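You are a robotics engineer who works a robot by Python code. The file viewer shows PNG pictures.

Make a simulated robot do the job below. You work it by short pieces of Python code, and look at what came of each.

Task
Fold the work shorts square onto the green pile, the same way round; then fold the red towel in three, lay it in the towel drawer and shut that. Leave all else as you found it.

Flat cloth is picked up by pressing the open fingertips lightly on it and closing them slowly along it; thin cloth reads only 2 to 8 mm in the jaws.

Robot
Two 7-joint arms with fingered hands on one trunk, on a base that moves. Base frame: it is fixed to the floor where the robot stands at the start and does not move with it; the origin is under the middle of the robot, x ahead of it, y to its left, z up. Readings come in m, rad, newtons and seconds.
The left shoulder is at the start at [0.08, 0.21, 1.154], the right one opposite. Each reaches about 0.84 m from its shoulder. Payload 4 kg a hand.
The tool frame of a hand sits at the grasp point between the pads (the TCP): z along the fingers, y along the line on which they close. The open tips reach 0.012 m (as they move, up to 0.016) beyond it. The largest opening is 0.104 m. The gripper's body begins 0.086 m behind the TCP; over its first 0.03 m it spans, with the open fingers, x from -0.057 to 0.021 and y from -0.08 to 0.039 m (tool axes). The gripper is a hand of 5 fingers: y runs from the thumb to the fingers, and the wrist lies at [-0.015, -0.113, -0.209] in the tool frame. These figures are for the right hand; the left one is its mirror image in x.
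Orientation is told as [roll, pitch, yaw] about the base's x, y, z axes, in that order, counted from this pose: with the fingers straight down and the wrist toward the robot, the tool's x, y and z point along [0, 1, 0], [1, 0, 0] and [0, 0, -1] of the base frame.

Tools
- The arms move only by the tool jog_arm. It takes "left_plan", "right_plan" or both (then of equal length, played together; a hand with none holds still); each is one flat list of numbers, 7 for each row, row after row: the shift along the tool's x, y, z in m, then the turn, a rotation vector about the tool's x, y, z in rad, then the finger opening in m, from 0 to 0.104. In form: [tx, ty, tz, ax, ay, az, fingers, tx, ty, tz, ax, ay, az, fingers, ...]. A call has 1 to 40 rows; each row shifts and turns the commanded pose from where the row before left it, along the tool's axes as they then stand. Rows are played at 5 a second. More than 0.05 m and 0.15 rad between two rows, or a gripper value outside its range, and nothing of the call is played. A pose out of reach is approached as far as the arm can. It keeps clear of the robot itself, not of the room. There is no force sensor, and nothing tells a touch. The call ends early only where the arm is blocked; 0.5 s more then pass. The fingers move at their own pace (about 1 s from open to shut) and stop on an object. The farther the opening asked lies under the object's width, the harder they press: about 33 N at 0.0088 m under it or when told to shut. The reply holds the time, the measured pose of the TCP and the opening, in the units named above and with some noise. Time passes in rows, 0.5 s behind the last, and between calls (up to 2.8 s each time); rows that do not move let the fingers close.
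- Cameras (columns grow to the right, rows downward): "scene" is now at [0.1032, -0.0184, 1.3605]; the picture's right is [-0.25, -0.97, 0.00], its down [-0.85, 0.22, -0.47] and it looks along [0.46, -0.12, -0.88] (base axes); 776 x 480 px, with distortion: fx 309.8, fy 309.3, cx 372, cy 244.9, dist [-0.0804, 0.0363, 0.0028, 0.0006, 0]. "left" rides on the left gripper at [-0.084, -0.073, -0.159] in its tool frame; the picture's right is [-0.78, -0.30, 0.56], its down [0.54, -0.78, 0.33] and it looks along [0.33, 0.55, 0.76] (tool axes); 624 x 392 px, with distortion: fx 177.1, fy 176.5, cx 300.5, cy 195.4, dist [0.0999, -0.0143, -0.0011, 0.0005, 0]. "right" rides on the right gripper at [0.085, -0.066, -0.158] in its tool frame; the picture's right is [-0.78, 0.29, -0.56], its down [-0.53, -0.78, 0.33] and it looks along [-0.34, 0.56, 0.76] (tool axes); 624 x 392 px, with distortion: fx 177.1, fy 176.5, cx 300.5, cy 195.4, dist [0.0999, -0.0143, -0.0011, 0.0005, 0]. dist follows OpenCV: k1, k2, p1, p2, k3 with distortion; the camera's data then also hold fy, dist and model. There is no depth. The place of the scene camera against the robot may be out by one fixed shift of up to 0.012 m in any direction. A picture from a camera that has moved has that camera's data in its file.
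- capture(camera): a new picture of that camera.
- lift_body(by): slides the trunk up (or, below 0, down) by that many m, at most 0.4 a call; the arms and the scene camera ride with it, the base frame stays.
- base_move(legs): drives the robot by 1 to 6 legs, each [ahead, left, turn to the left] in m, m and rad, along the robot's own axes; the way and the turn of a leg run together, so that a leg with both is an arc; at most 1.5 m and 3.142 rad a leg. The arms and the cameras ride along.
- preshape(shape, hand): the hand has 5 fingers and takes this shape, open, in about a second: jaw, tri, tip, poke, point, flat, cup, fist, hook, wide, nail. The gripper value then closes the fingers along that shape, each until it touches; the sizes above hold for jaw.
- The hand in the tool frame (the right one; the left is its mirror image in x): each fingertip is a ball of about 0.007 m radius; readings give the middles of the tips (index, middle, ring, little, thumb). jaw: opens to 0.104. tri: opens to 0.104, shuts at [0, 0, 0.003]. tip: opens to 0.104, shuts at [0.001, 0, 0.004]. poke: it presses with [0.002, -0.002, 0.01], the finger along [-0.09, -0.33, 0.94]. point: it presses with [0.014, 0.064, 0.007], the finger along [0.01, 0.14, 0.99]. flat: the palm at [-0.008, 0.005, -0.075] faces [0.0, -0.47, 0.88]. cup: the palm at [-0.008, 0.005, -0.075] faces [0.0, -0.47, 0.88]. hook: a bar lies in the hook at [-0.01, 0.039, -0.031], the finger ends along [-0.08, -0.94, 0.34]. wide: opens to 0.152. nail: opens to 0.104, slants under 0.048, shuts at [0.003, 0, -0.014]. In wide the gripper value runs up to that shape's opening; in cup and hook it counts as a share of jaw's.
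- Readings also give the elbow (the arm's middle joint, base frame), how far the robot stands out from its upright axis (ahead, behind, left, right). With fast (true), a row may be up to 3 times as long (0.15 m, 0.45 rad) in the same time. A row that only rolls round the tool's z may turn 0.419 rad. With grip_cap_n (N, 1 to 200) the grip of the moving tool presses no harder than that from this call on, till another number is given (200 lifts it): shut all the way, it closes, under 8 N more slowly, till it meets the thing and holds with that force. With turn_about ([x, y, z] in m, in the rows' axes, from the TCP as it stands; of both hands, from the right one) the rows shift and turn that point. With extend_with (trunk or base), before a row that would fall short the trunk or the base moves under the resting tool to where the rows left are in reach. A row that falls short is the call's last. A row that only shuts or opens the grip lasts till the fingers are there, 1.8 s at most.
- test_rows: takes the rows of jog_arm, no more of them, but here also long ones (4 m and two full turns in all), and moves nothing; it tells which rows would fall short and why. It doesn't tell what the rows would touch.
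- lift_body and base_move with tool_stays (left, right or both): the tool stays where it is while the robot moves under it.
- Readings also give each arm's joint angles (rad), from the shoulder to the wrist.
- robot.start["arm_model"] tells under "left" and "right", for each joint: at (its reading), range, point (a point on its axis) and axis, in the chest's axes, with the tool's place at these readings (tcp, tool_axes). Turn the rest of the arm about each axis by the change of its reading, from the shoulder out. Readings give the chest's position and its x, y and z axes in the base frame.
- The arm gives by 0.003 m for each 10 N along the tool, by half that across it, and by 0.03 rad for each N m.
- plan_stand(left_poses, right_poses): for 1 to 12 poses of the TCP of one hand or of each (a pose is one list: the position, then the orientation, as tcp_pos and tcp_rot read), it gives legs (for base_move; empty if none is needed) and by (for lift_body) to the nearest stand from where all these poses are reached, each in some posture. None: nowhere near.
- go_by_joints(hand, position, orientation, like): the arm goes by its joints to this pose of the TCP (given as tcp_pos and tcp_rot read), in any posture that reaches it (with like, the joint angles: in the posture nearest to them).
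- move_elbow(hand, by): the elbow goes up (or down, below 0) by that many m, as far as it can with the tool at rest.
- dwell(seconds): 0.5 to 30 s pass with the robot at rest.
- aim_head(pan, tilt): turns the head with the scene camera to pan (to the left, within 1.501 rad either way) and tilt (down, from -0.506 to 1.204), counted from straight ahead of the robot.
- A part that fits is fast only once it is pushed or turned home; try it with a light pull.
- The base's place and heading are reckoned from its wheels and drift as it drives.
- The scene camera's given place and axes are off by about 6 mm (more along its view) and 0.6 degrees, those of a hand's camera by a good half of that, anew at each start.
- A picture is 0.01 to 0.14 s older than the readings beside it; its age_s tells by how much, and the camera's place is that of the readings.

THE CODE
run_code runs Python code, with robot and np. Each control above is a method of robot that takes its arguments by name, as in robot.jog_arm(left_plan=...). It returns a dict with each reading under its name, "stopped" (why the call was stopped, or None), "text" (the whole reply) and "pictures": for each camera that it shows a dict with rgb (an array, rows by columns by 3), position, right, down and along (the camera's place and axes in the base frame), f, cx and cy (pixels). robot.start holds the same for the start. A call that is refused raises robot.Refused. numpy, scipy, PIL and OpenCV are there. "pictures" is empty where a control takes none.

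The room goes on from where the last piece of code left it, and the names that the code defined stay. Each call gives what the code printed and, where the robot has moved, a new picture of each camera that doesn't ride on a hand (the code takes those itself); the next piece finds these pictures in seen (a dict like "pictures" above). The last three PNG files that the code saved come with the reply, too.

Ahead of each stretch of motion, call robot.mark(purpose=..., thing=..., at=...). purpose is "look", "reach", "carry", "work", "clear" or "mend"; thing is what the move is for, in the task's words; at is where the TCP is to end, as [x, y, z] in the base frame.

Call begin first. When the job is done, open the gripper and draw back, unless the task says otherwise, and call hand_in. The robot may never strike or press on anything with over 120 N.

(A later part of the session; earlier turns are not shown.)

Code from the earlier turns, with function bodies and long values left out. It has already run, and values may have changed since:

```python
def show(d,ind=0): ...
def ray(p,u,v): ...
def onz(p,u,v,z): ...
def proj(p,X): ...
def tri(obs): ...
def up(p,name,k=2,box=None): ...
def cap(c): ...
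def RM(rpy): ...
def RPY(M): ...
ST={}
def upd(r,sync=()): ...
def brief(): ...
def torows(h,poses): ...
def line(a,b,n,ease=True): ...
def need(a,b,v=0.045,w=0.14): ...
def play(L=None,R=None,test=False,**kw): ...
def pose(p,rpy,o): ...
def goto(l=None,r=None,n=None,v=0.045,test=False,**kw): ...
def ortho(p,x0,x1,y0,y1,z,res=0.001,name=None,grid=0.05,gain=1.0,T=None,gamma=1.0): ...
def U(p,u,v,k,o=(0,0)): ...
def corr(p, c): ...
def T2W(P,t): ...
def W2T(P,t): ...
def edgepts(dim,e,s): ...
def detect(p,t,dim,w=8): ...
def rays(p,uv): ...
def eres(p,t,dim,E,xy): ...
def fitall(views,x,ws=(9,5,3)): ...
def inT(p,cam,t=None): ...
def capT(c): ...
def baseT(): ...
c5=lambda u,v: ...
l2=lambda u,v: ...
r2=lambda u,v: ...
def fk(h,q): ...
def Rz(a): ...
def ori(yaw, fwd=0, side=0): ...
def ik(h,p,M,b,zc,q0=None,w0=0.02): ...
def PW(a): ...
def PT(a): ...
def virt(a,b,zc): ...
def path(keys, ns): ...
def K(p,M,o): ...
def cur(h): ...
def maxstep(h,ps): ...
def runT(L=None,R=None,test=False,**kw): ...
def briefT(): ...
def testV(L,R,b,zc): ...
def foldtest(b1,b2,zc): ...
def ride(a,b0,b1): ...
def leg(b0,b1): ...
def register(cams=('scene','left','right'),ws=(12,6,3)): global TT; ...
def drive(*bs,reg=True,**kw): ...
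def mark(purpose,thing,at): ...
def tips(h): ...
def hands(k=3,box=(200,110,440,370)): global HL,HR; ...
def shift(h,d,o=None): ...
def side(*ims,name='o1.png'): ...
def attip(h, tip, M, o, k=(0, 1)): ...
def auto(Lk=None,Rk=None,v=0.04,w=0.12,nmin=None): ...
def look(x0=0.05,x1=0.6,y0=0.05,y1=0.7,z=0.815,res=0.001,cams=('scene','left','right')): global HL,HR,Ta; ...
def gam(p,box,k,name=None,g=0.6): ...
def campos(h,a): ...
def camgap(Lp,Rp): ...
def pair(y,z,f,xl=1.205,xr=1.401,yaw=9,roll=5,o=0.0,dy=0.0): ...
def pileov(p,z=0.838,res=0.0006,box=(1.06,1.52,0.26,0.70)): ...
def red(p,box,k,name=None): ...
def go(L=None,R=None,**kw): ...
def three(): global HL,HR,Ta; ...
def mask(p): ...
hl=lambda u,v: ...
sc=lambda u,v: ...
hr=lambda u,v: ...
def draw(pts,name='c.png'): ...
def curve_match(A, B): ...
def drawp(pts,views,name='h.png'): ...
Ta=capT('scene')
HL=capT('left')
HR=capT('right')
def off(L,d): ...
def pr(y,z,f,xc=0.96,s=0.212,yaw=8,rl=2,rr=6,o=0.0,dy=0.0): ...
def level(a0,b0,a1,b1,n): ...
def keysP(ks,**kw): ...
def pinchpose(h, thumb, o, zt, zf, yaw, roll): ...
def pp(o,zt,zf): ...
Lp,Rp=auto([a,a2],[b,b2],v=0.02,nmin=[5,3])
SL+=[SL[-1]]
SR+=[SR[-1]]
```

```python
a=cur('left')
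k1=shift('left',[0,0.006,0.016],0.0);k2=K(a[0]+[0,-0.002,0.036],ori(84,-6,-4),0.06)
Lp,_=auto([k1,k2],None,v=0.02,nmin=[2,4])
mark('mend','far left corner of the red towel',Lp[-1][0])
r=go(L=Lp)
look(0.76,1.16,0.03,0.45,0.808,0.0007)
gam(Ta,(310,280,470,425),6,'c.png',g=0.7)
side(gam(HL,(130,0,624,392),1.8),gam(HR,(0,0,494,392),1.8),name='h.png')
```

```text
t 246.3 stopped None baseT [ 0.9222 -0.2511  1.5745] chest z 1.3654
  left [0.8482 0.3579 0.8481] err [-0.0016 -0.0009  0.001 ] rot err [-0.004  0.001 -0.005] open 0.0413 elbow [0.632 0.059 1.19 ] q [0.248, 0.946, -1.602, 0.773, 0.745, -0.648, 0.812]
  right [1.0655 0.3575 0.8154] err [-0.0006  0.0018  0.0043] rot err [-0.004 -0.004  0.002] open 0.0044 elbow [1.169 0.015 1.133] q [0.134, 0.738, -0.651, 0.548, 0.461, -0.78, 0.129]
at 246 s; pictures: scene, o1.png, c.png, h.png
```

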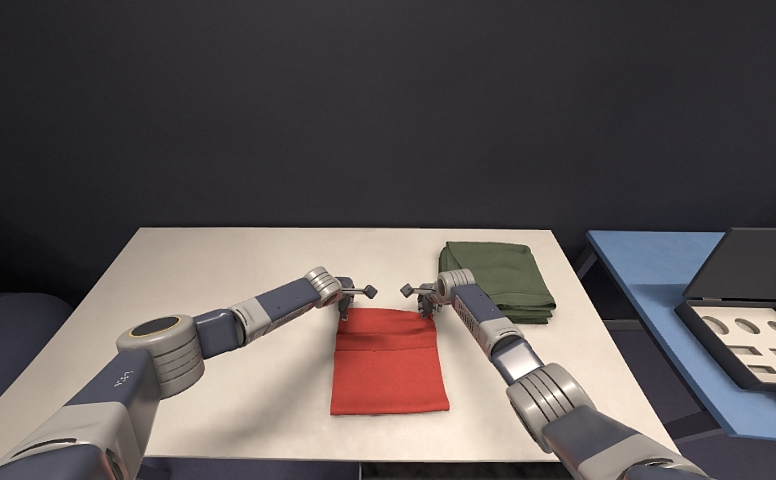

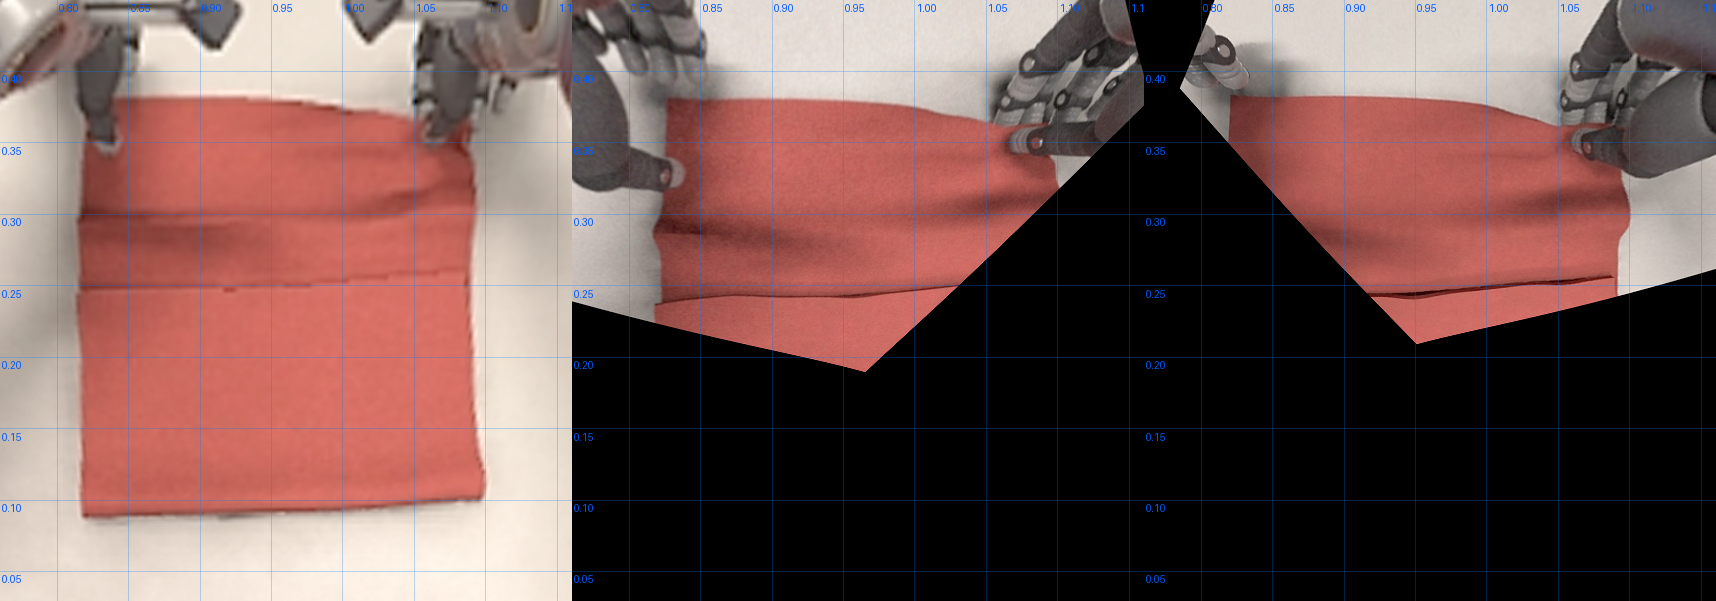

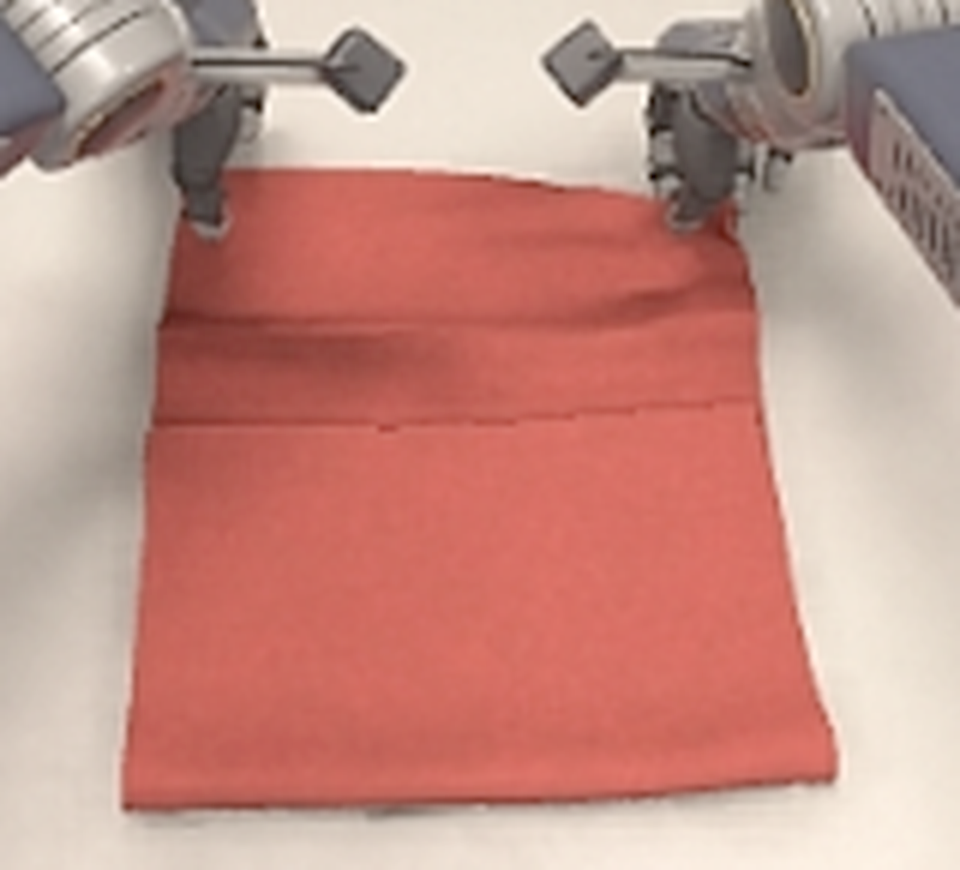

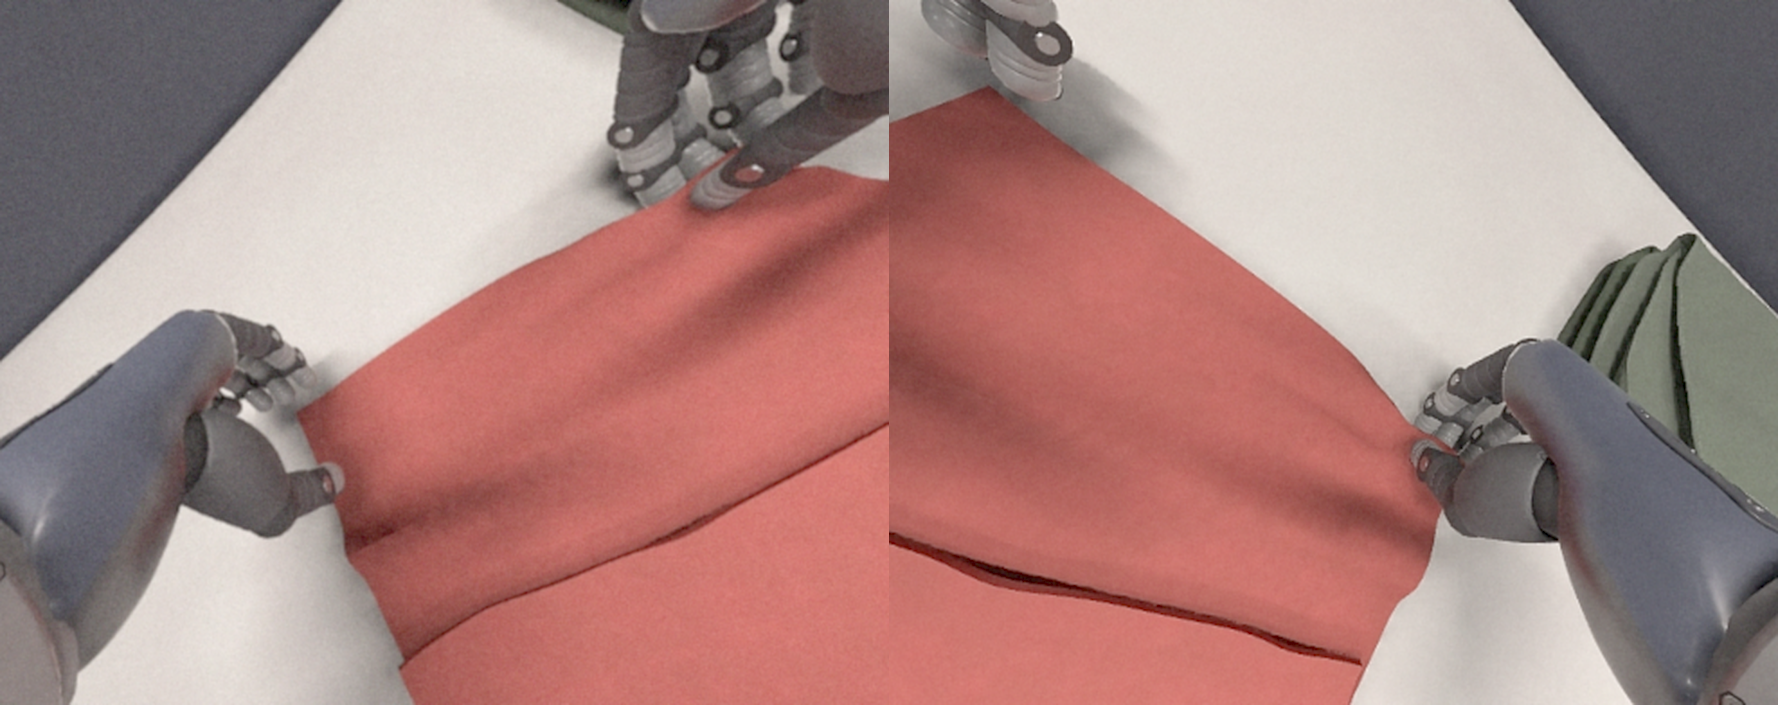

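```python
tl=(0.852,0.328)
pl=lambda o,zt,zf:pinchpose('left',tl,o,zt,zf,84,-4)[0]
Lp,_=auto([pl(0.052,0.8205,0.8175),pl(0.052,0.8084,0.8052)],None,v=0.02,nmin=[3,3])
Lp+=[pl(o,0.8084,0.8052) for o in (0.046,0.04,0.034,0.028,0.022)]
mark('mend','far left corner of the red towel',Lp[-1][0])
r=go(L=Lp);print(tips('left'),ST['left_fingertips'])
look(0.76,1.16,0.2,0.45,0.808,0.0007)
side(gam(HL,(230,170,400,330),4.5),gam(HR,(0,0,200,160),4.5),name='h.png')
```

```text
t 249.1 stopped None baseT [ 0.9222 -0.2511  1.5745] chest z 1.3649
  left [0.8527 0.3459 0.8118] err [-0.0011 -0.0006  0.0018] rot err [-0.003  0.002 -0.003] open 0.0176 elbow [0.64  0.046 1.172] q [0.229, 0.867, -1.632, 0.724, 0.581, -0.532, 0.956]
  right [1.0654 0.3576 0.8155] err [-0.0007  0.0018  0.0044] rot err [-0.004 -0.003  0.002] open 0.0044 elbow [1.169 0.015 1.133] q [0.134, 0.738, -0.651, 0.55, 0.461, -0.782, 0.129]
[[0.8601 0.3593 0.8081]
 [0.8434 0.3618 0.8079]
 [0.8256 0.3595 0.8082]
 [0.8105 0.3637 0.8198]
 [0.854  0.3366 0.8114]] [[-0.0058, 0.0142, 0.0035], [0.011, 0.015, 0.0025], [0.0285, 0.0109, 0.0012], [0.0431, 0.0131, -0.0116], [-0.0022, -0.0091, 0.001]]
at 249 s; pictures: scene, o1.png, h.png
```

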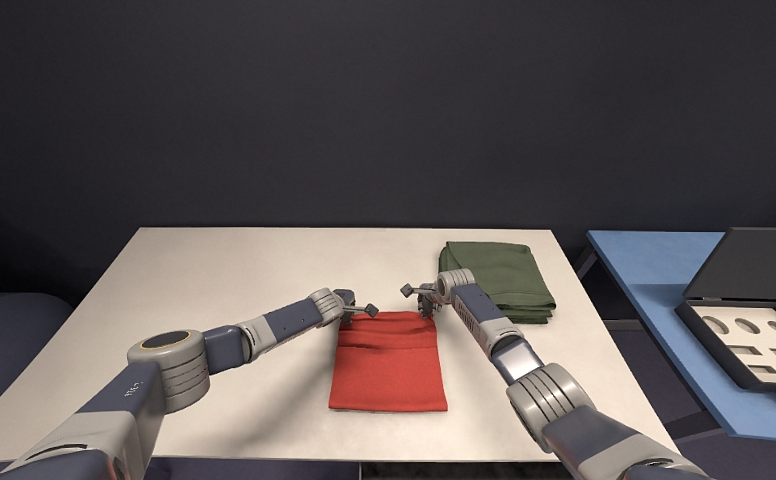

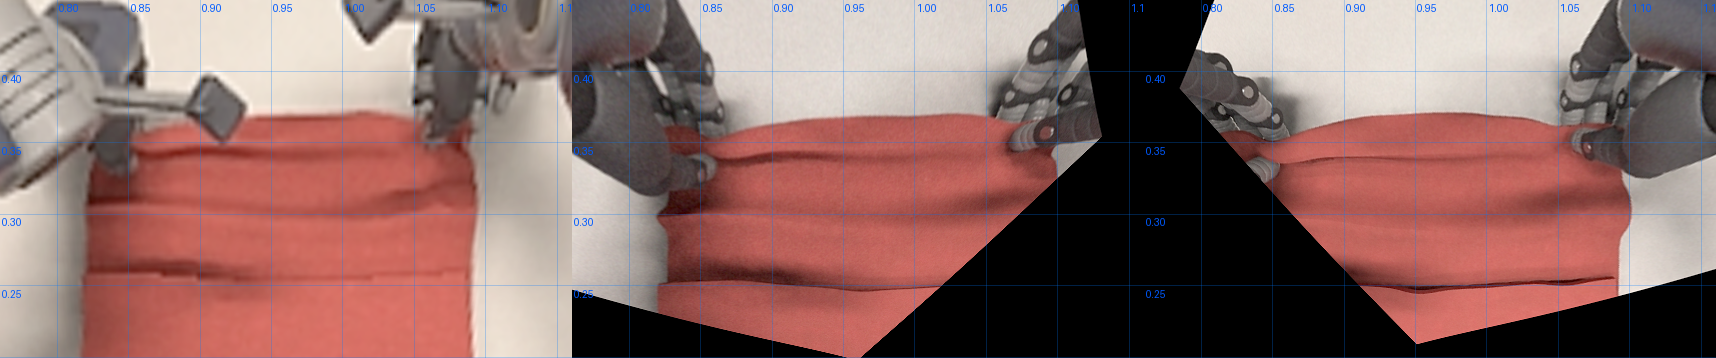

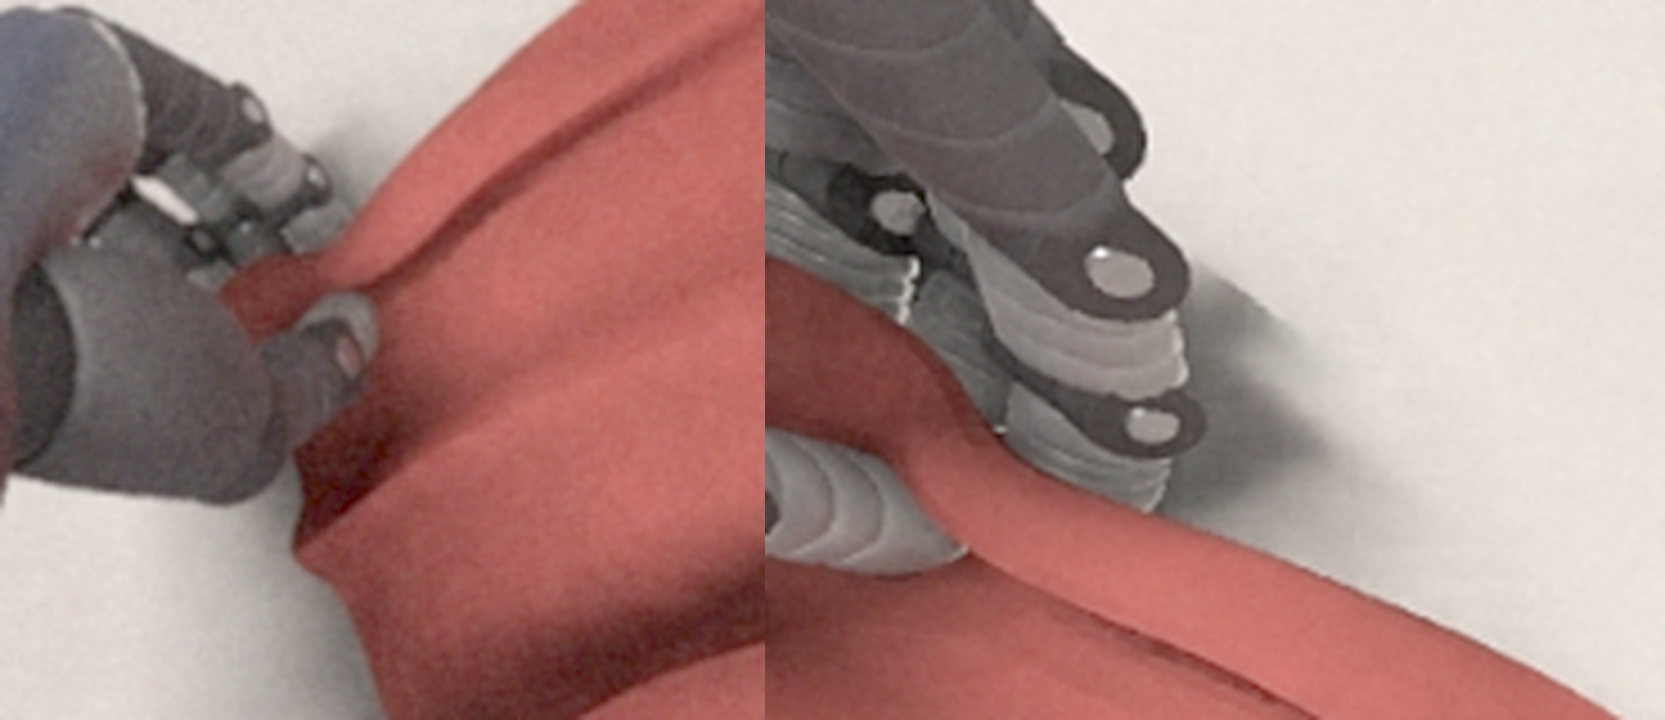

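```python
Lp=[shift('left',[0,-0.001*i,0.0003*i],o) for i,o in enumerate((0.016,0.01,0.005,0.0,0.0))]
r=go(L=Lp,grip_cap_n=15);print(tips('left'),ST['left_fingertips'])
look(0.76,1.16,0.05,0.45,0.808,0.0007)
side(gam(HL,(230,170,400,330),4.5),gam(HR,(0,0,200,160),4.5),name='h.png')
```

```text
t 250.6 stopped None baseT [ 0.9222 -0.2511  1.5745] chest z 1.3649
  left [0.8523 0.3415 0.8122] err [-0.0014 -0.001   0.001 ] rot err [-0.001  0.002 -0.001] open 0.0098 elbow [0.636 0.044 1.171] q [0.248, 0.862, -1.637, 0.754, 0.559, -0.545, 0.967]
  right [1.0654 0.3576 0.8154] err [-0.0007  0.0018  0.0043] rot err [-0.004 -0.004  0.002] open 0.0044 elbow [1.169 0.015 1.132] q [0.134, 0.738, -0.651, 0.55, 0.461, -0.782, 0.129]
[[0.8589 0.353  0.8081]
 [0.8425 0.3534 0.8075]
 [0.8247 0.3508 0.8089]
 [0.8092 0.3558 0.8213]
 [0.8534 0.3354 0.8116]] [[-0.0051, 0.0123, 0.0039], [0.0113, 0.011, 0.0034], [0.0286, 0.0065, 0.0011], [0.0436, 0.0093, -0.0125], [-0.0016, -0.0059, 0.001]]
at 251 s; pictures: scene, o1.png, h.png
```

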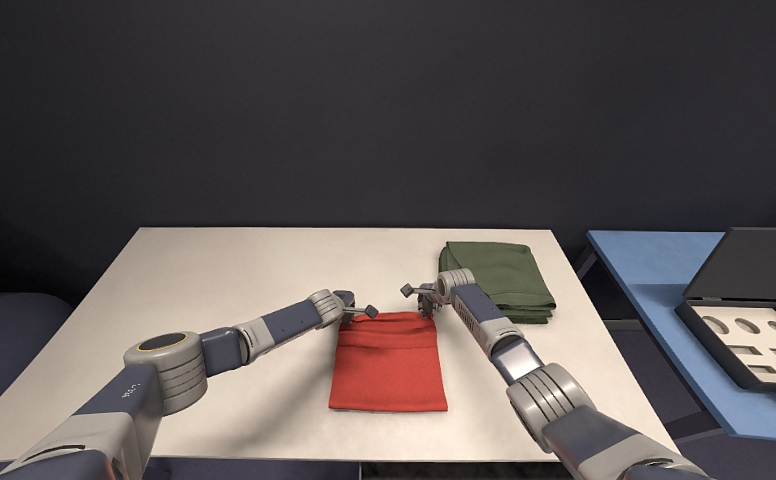

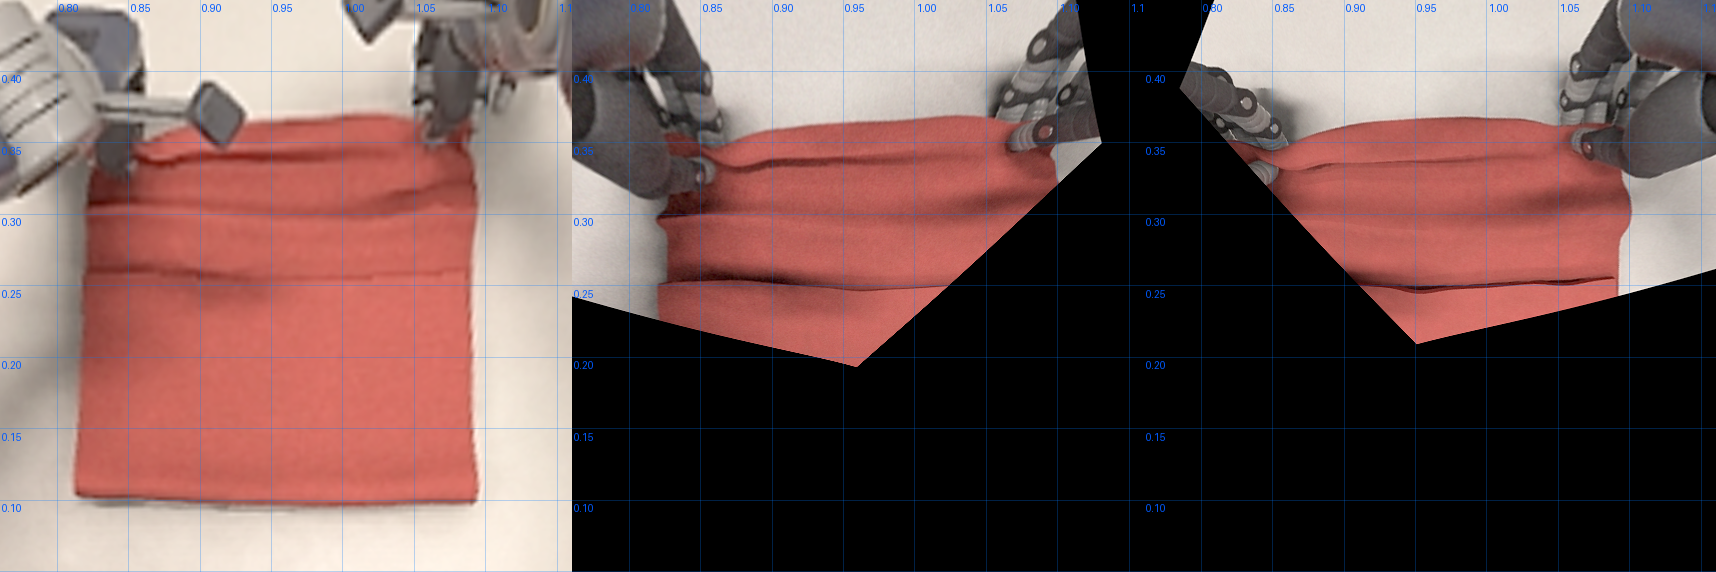

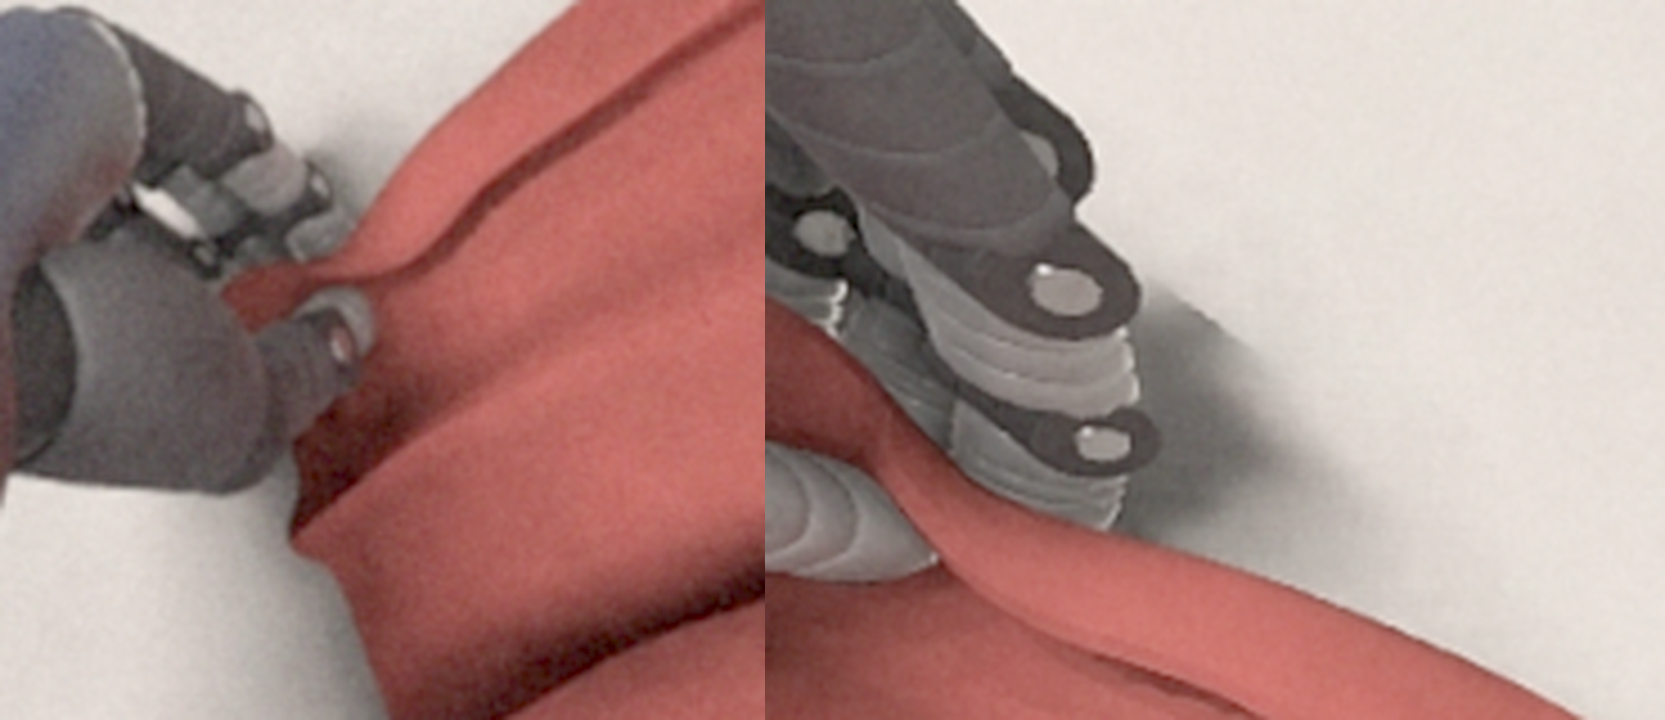

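```python
def lr(yl,zl,yr,zr,f,o=0.0,xl=0.852,xr=1.065):
    return K([xl,yl,zl],ori(84,f,-4),o),K([xr,yr,zr],ori(96,f,4),o)
ks=[lr(0.339,0.853,0.353,0.858,-4),lr(0.30,0.895,0.307,0.906,8),lr(0.25,0.906,0.248,0.920,19)]
k2=[lr(0.198,0.878,0.186,0.888,29),lr(0.172,0.842,0.156,0.843,36)]
Lp,Rp=auto([k[0] for k in ks+k2],[k[1] for k in ks+k2],v=0.02,w=0.08)
r=runT(Lp,Rp,test=True)
Lp,Rp=auto([k[0] for k in ks],[k[1] for k in ks],v=0.02,w=0.08,nmin=[4,4,4])
mark('work','red towel, second fold',Rp[-1][0])
r=go(L=Lp,R=Rp)
look(0.76,1.16,0.03,0.45,0.808,0.0007)
gam(Ta,(300,280,480,425),5.5,'c.png',g=0.7)
side(gam(HL,(130,0,624,392),1.8),gam(HR,(0,0,494,392),1.8),name='h.png')
```

```text
(np.float64(0.0184), np.float64(0.069)) (np.float64(0.0226), np.float64(0.063))
every row is in reach
left fingertips at the last pose, as now bent (base frame): [[0.102, 0.369, 0.846], [0.086, 0.369, 0.846], [0.069, 0.366, 0.844], [0.053, 0.361, 0.855], [0.099, 0.353, 0.838]]
right fingertips at the last pose, as now bent (base frame): [[0.301, 0.37, 0.847], [0.317, 0.371, 0.845], [0.336, 0.368, 0.844], [0.353, 0.367, 0.854], [0.307, 0.355, 0.841]]
t 253.5 stopped None baseT [ 0.9222 -0.2511  1.5745] chest z 1.3652
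  left [0.8501 0.2495 0.9062] err [-0.0019 -0.0005  0.0002] rot err [ 0.001  0.003 -0.003] open 0.0094 elbow [ 0.558 -0.089  1.121] q [0.962, 0.59, -1.977, 1.553, -0.412, -0.785, 1.374]
  right [1.0634 0.2485 0.9201] err [-0.0016  0.0005  0.0001] rot err [ 0.002 -0.004  0.   ] open 0.0004 elbow [ 1.108 -0.225  1.07 ] q [0.639, -0.134, -0.634, 1.648, 0.187, -0.583, -0.246]
at 254 s; pictures: scene, o1.png, c.png, h.png
```

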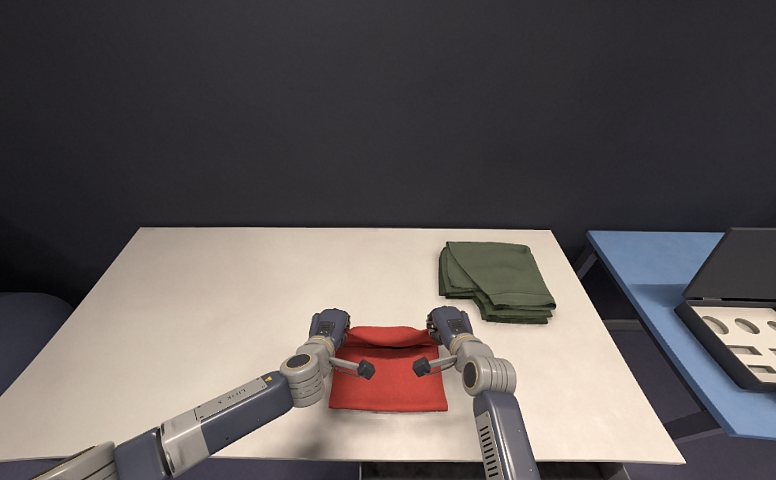

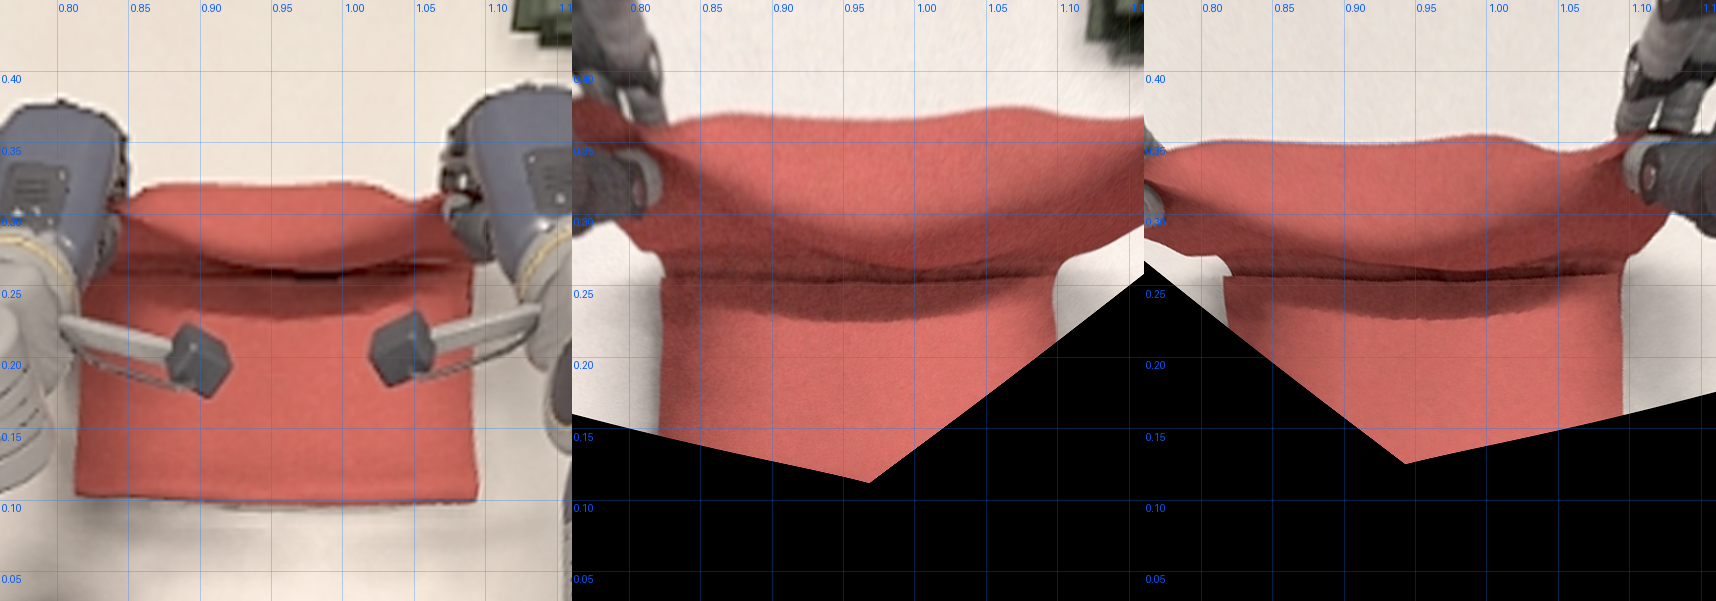

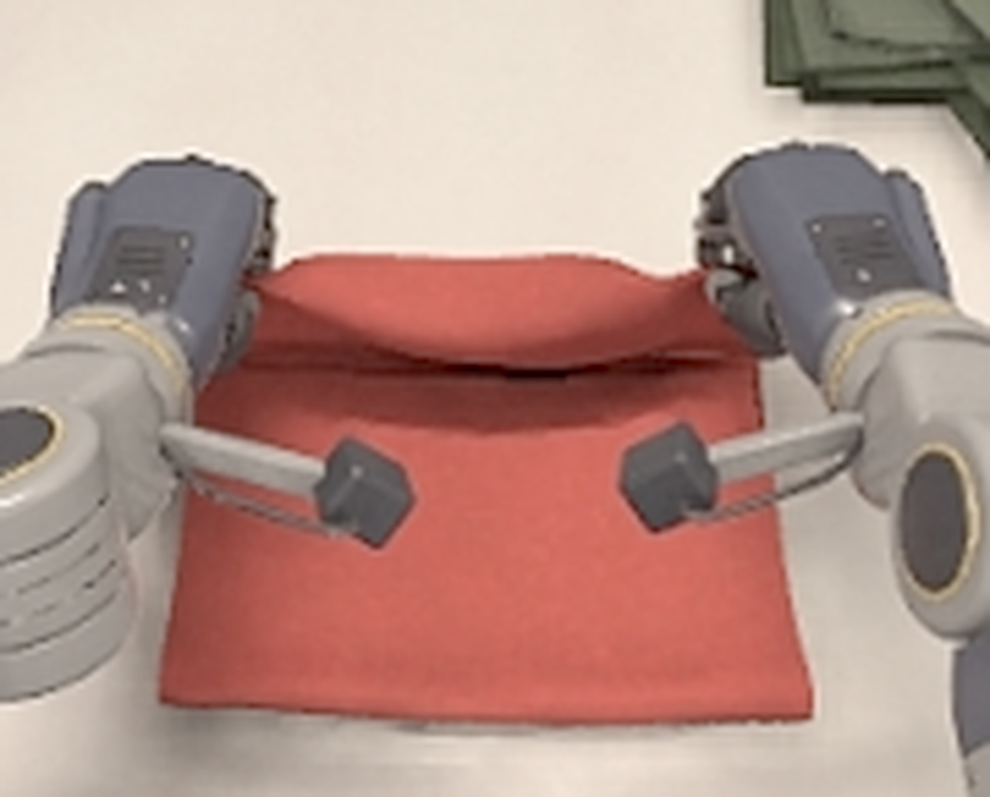

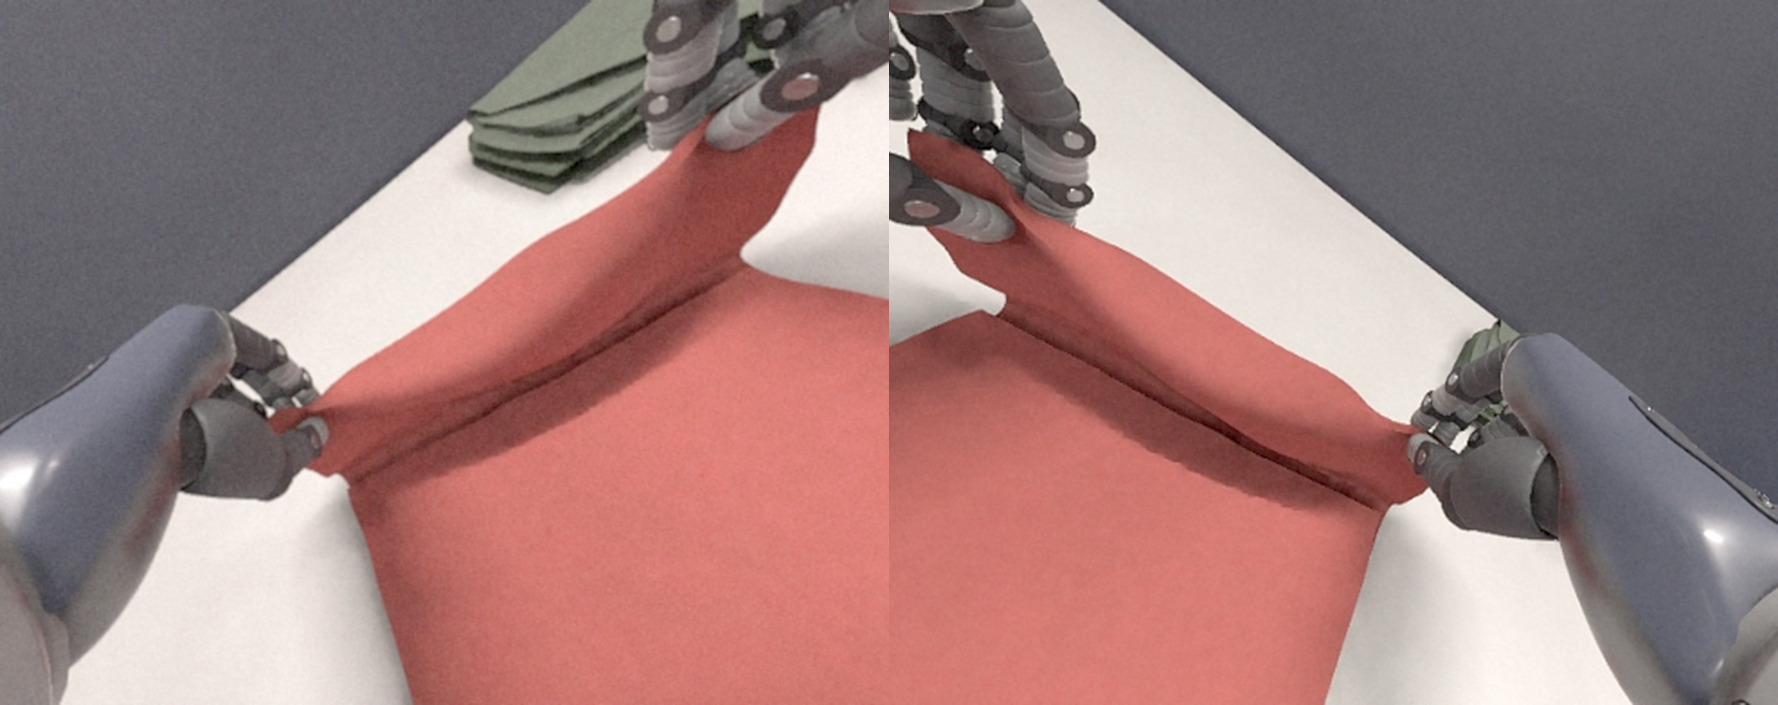

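```python
k2=[lr(0.198,0.880,0.188,0.888,29),lr(0.168,0.842,0.158,0.843,36)]
Lp,Rp=auto([k[0] for k in k2],[k[1] for k in k2],v=0.02,w=0.08,nmin=[4,5])
mark('work','red towel, second fold',Rp[-1][0])
r=go(L=Lp,R=Rp)
look(0.76,1.16,0.03,0.35,0.815,0.0007)
gam(Ta,(300,300,480,440),5.5,'c.png',g=0.7)
side(gam(HL,(130,0,624,392),1.8),gam(HR,(0,0,494,392),1.8),name='h.png')
```

```text
t 256.1 stopped None baseT [ 0.9222 -0.2511  1.5745] chest z 1.3658
  left [0.8507 0.1677 0.8421] err [-0.0013 -0.0003  0.0001] rot err [-0.    -0.002 -0.004] open 0.0095 elbow [ 0.563 -0.133  1.107] q [1.234, 0.48, -2.56, 1.316, -1.33, -0.958, 2.215]
  right [1.0637 0.1578 0.8432] err [-0.0013 -0.0002  0.0002] rot err [ 0.    -0.004 -0.   ] open 0.0002 elbow [ 1.245 -0.271  1.106] q [-0.895, -0.461, 0.302, 1.377, 1.03, 0.466, -0.642]
at 256 s; pictures: scene, o1.png, c.png, h.png
```

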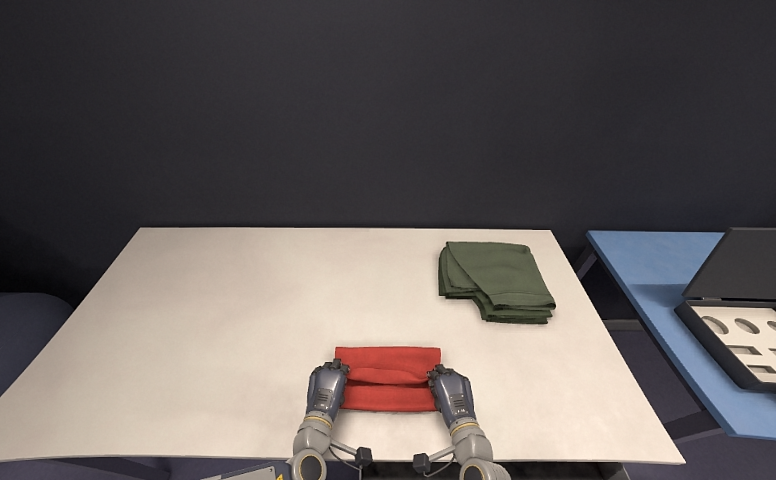

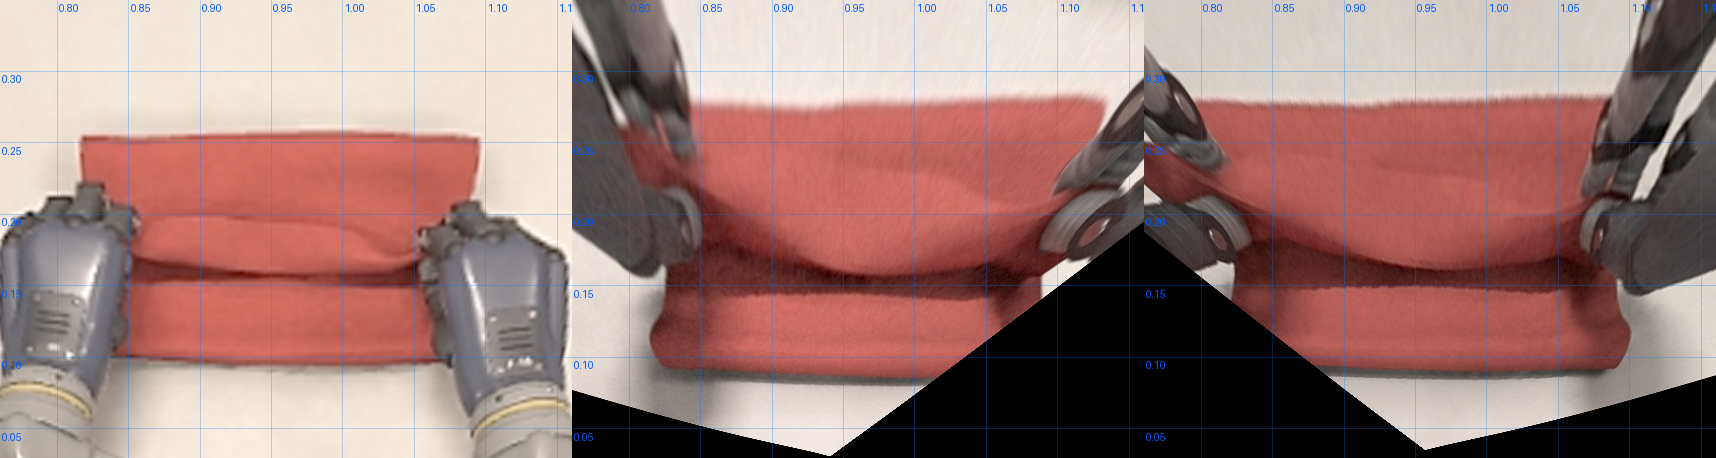

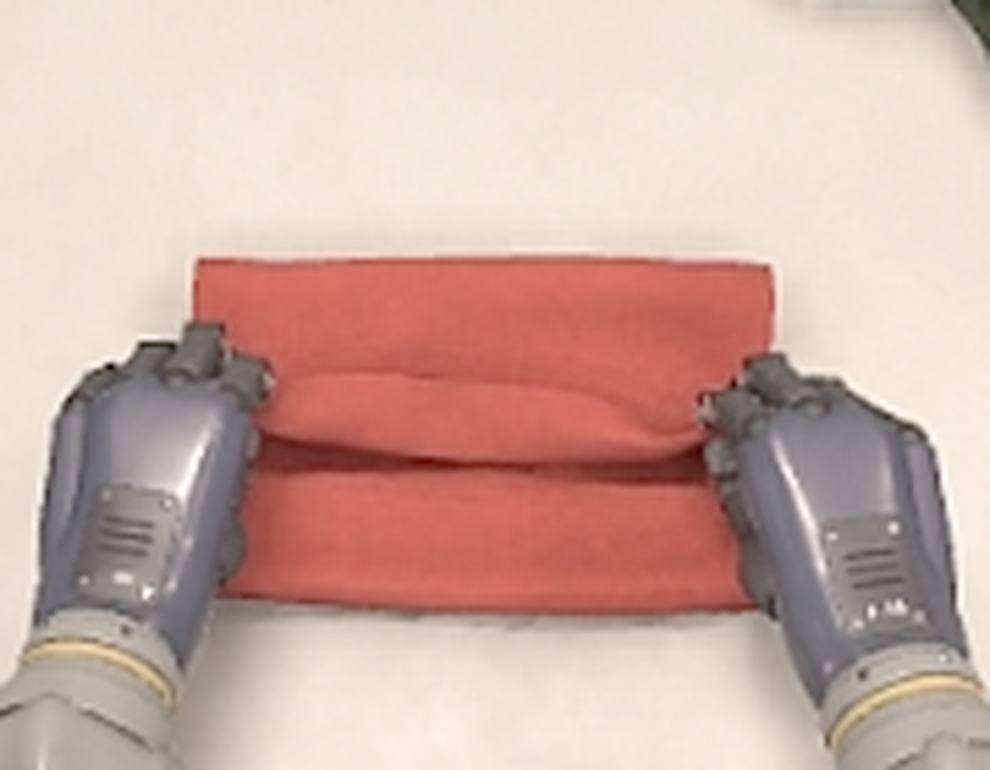

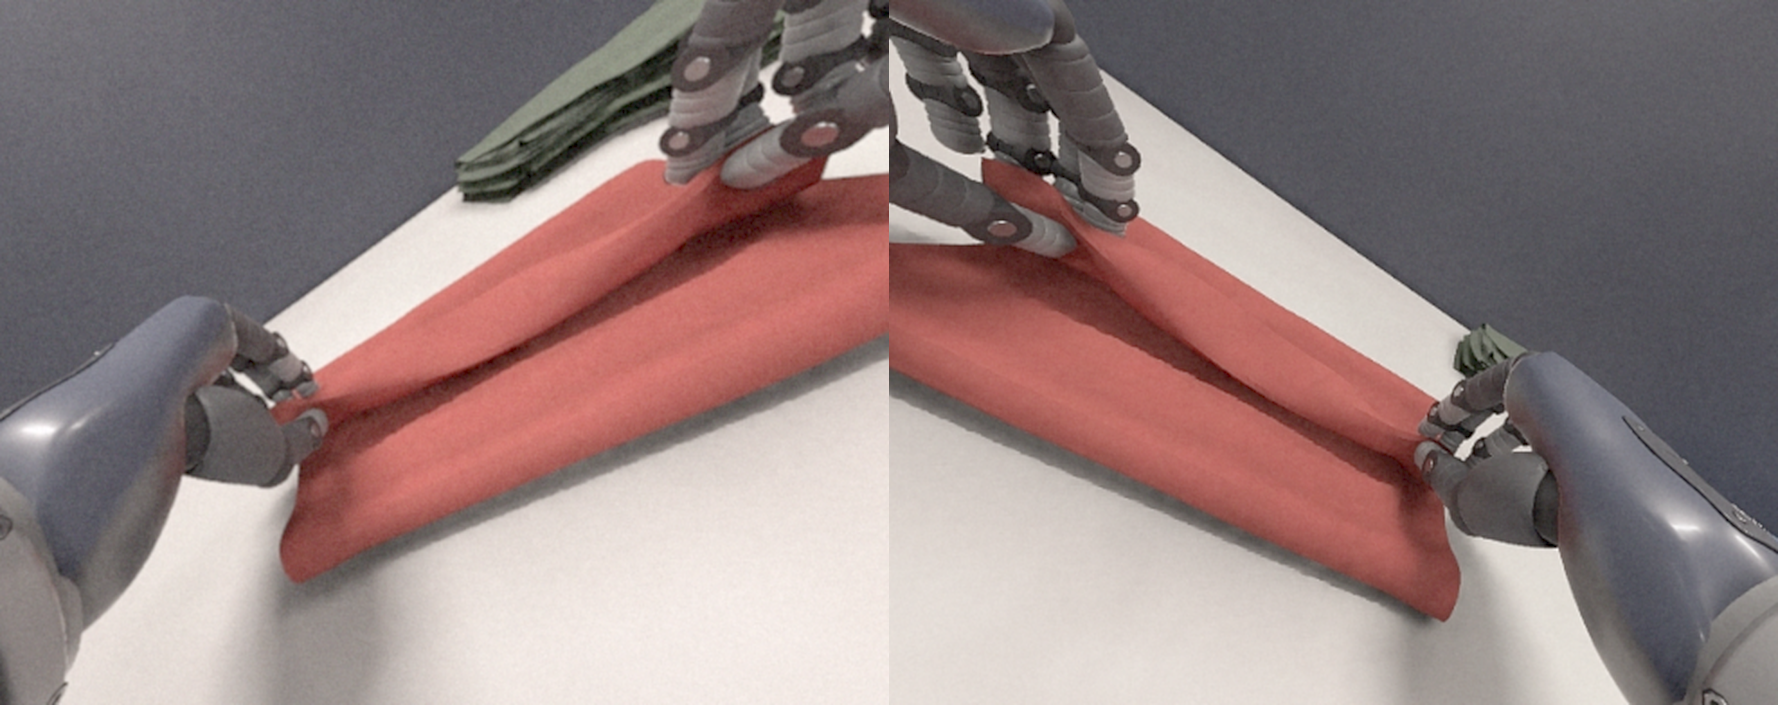

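```python
k2=[lr(0.160,0.841,0.152,0.841,30,0.025),lr(0.122,0.838,0.118,0.838,12,0.05),lr(0.085,0.842,0.083,0.842,4,0.055),lr(0.06,0.875,0.06,0.875,5,0.055)]
Lp,Rp=auto([k[0] for k in k2],[k[1] for k in k2],v=0.02,w=0.09,nmin=[3,4,3,3])
mark('clear','red towel, second fold',Rp[-1][0])
r=go(L=Lp,R=Rp)
look(0.76,1.16,0.03,0.35,0.815,0.0007)
gam(Ta,(300,300,480,440),5.5,'c.png',g=0.7)
side(gam(HL,(130,0,624,392),1.8),gam(HR,(0,0,494,392),1.8),name='h.png')
```

```text
t 260.4 stopped None baseT [ 0.9222 -0.2511  1.5745] chest z 1.3655
  left [0.8513 0.0601 0.8758] err [-0.0007  0.0001  0.0008] rot err [ 0.005  0.    -0.004] open 0.0541 elbow [ 0.529 -0.027  1.176] q [0.85, 0.831, -2.559, 1.864, -0.328, -1.223, 1.901]
  right [1.063  0.0594 0.8759] err [-0.002  -0.0006  0.0009] rot err [ 0.001 -0.005 -0.002] open 0.0545 elbow [ 1.047 -0.355  1.142] q [0.457, -0.668, -0.274, 1.92, 0.255, -0.621, -0.543]
at 260 s; pictures: scene, o1.png, c.png, h.png
```

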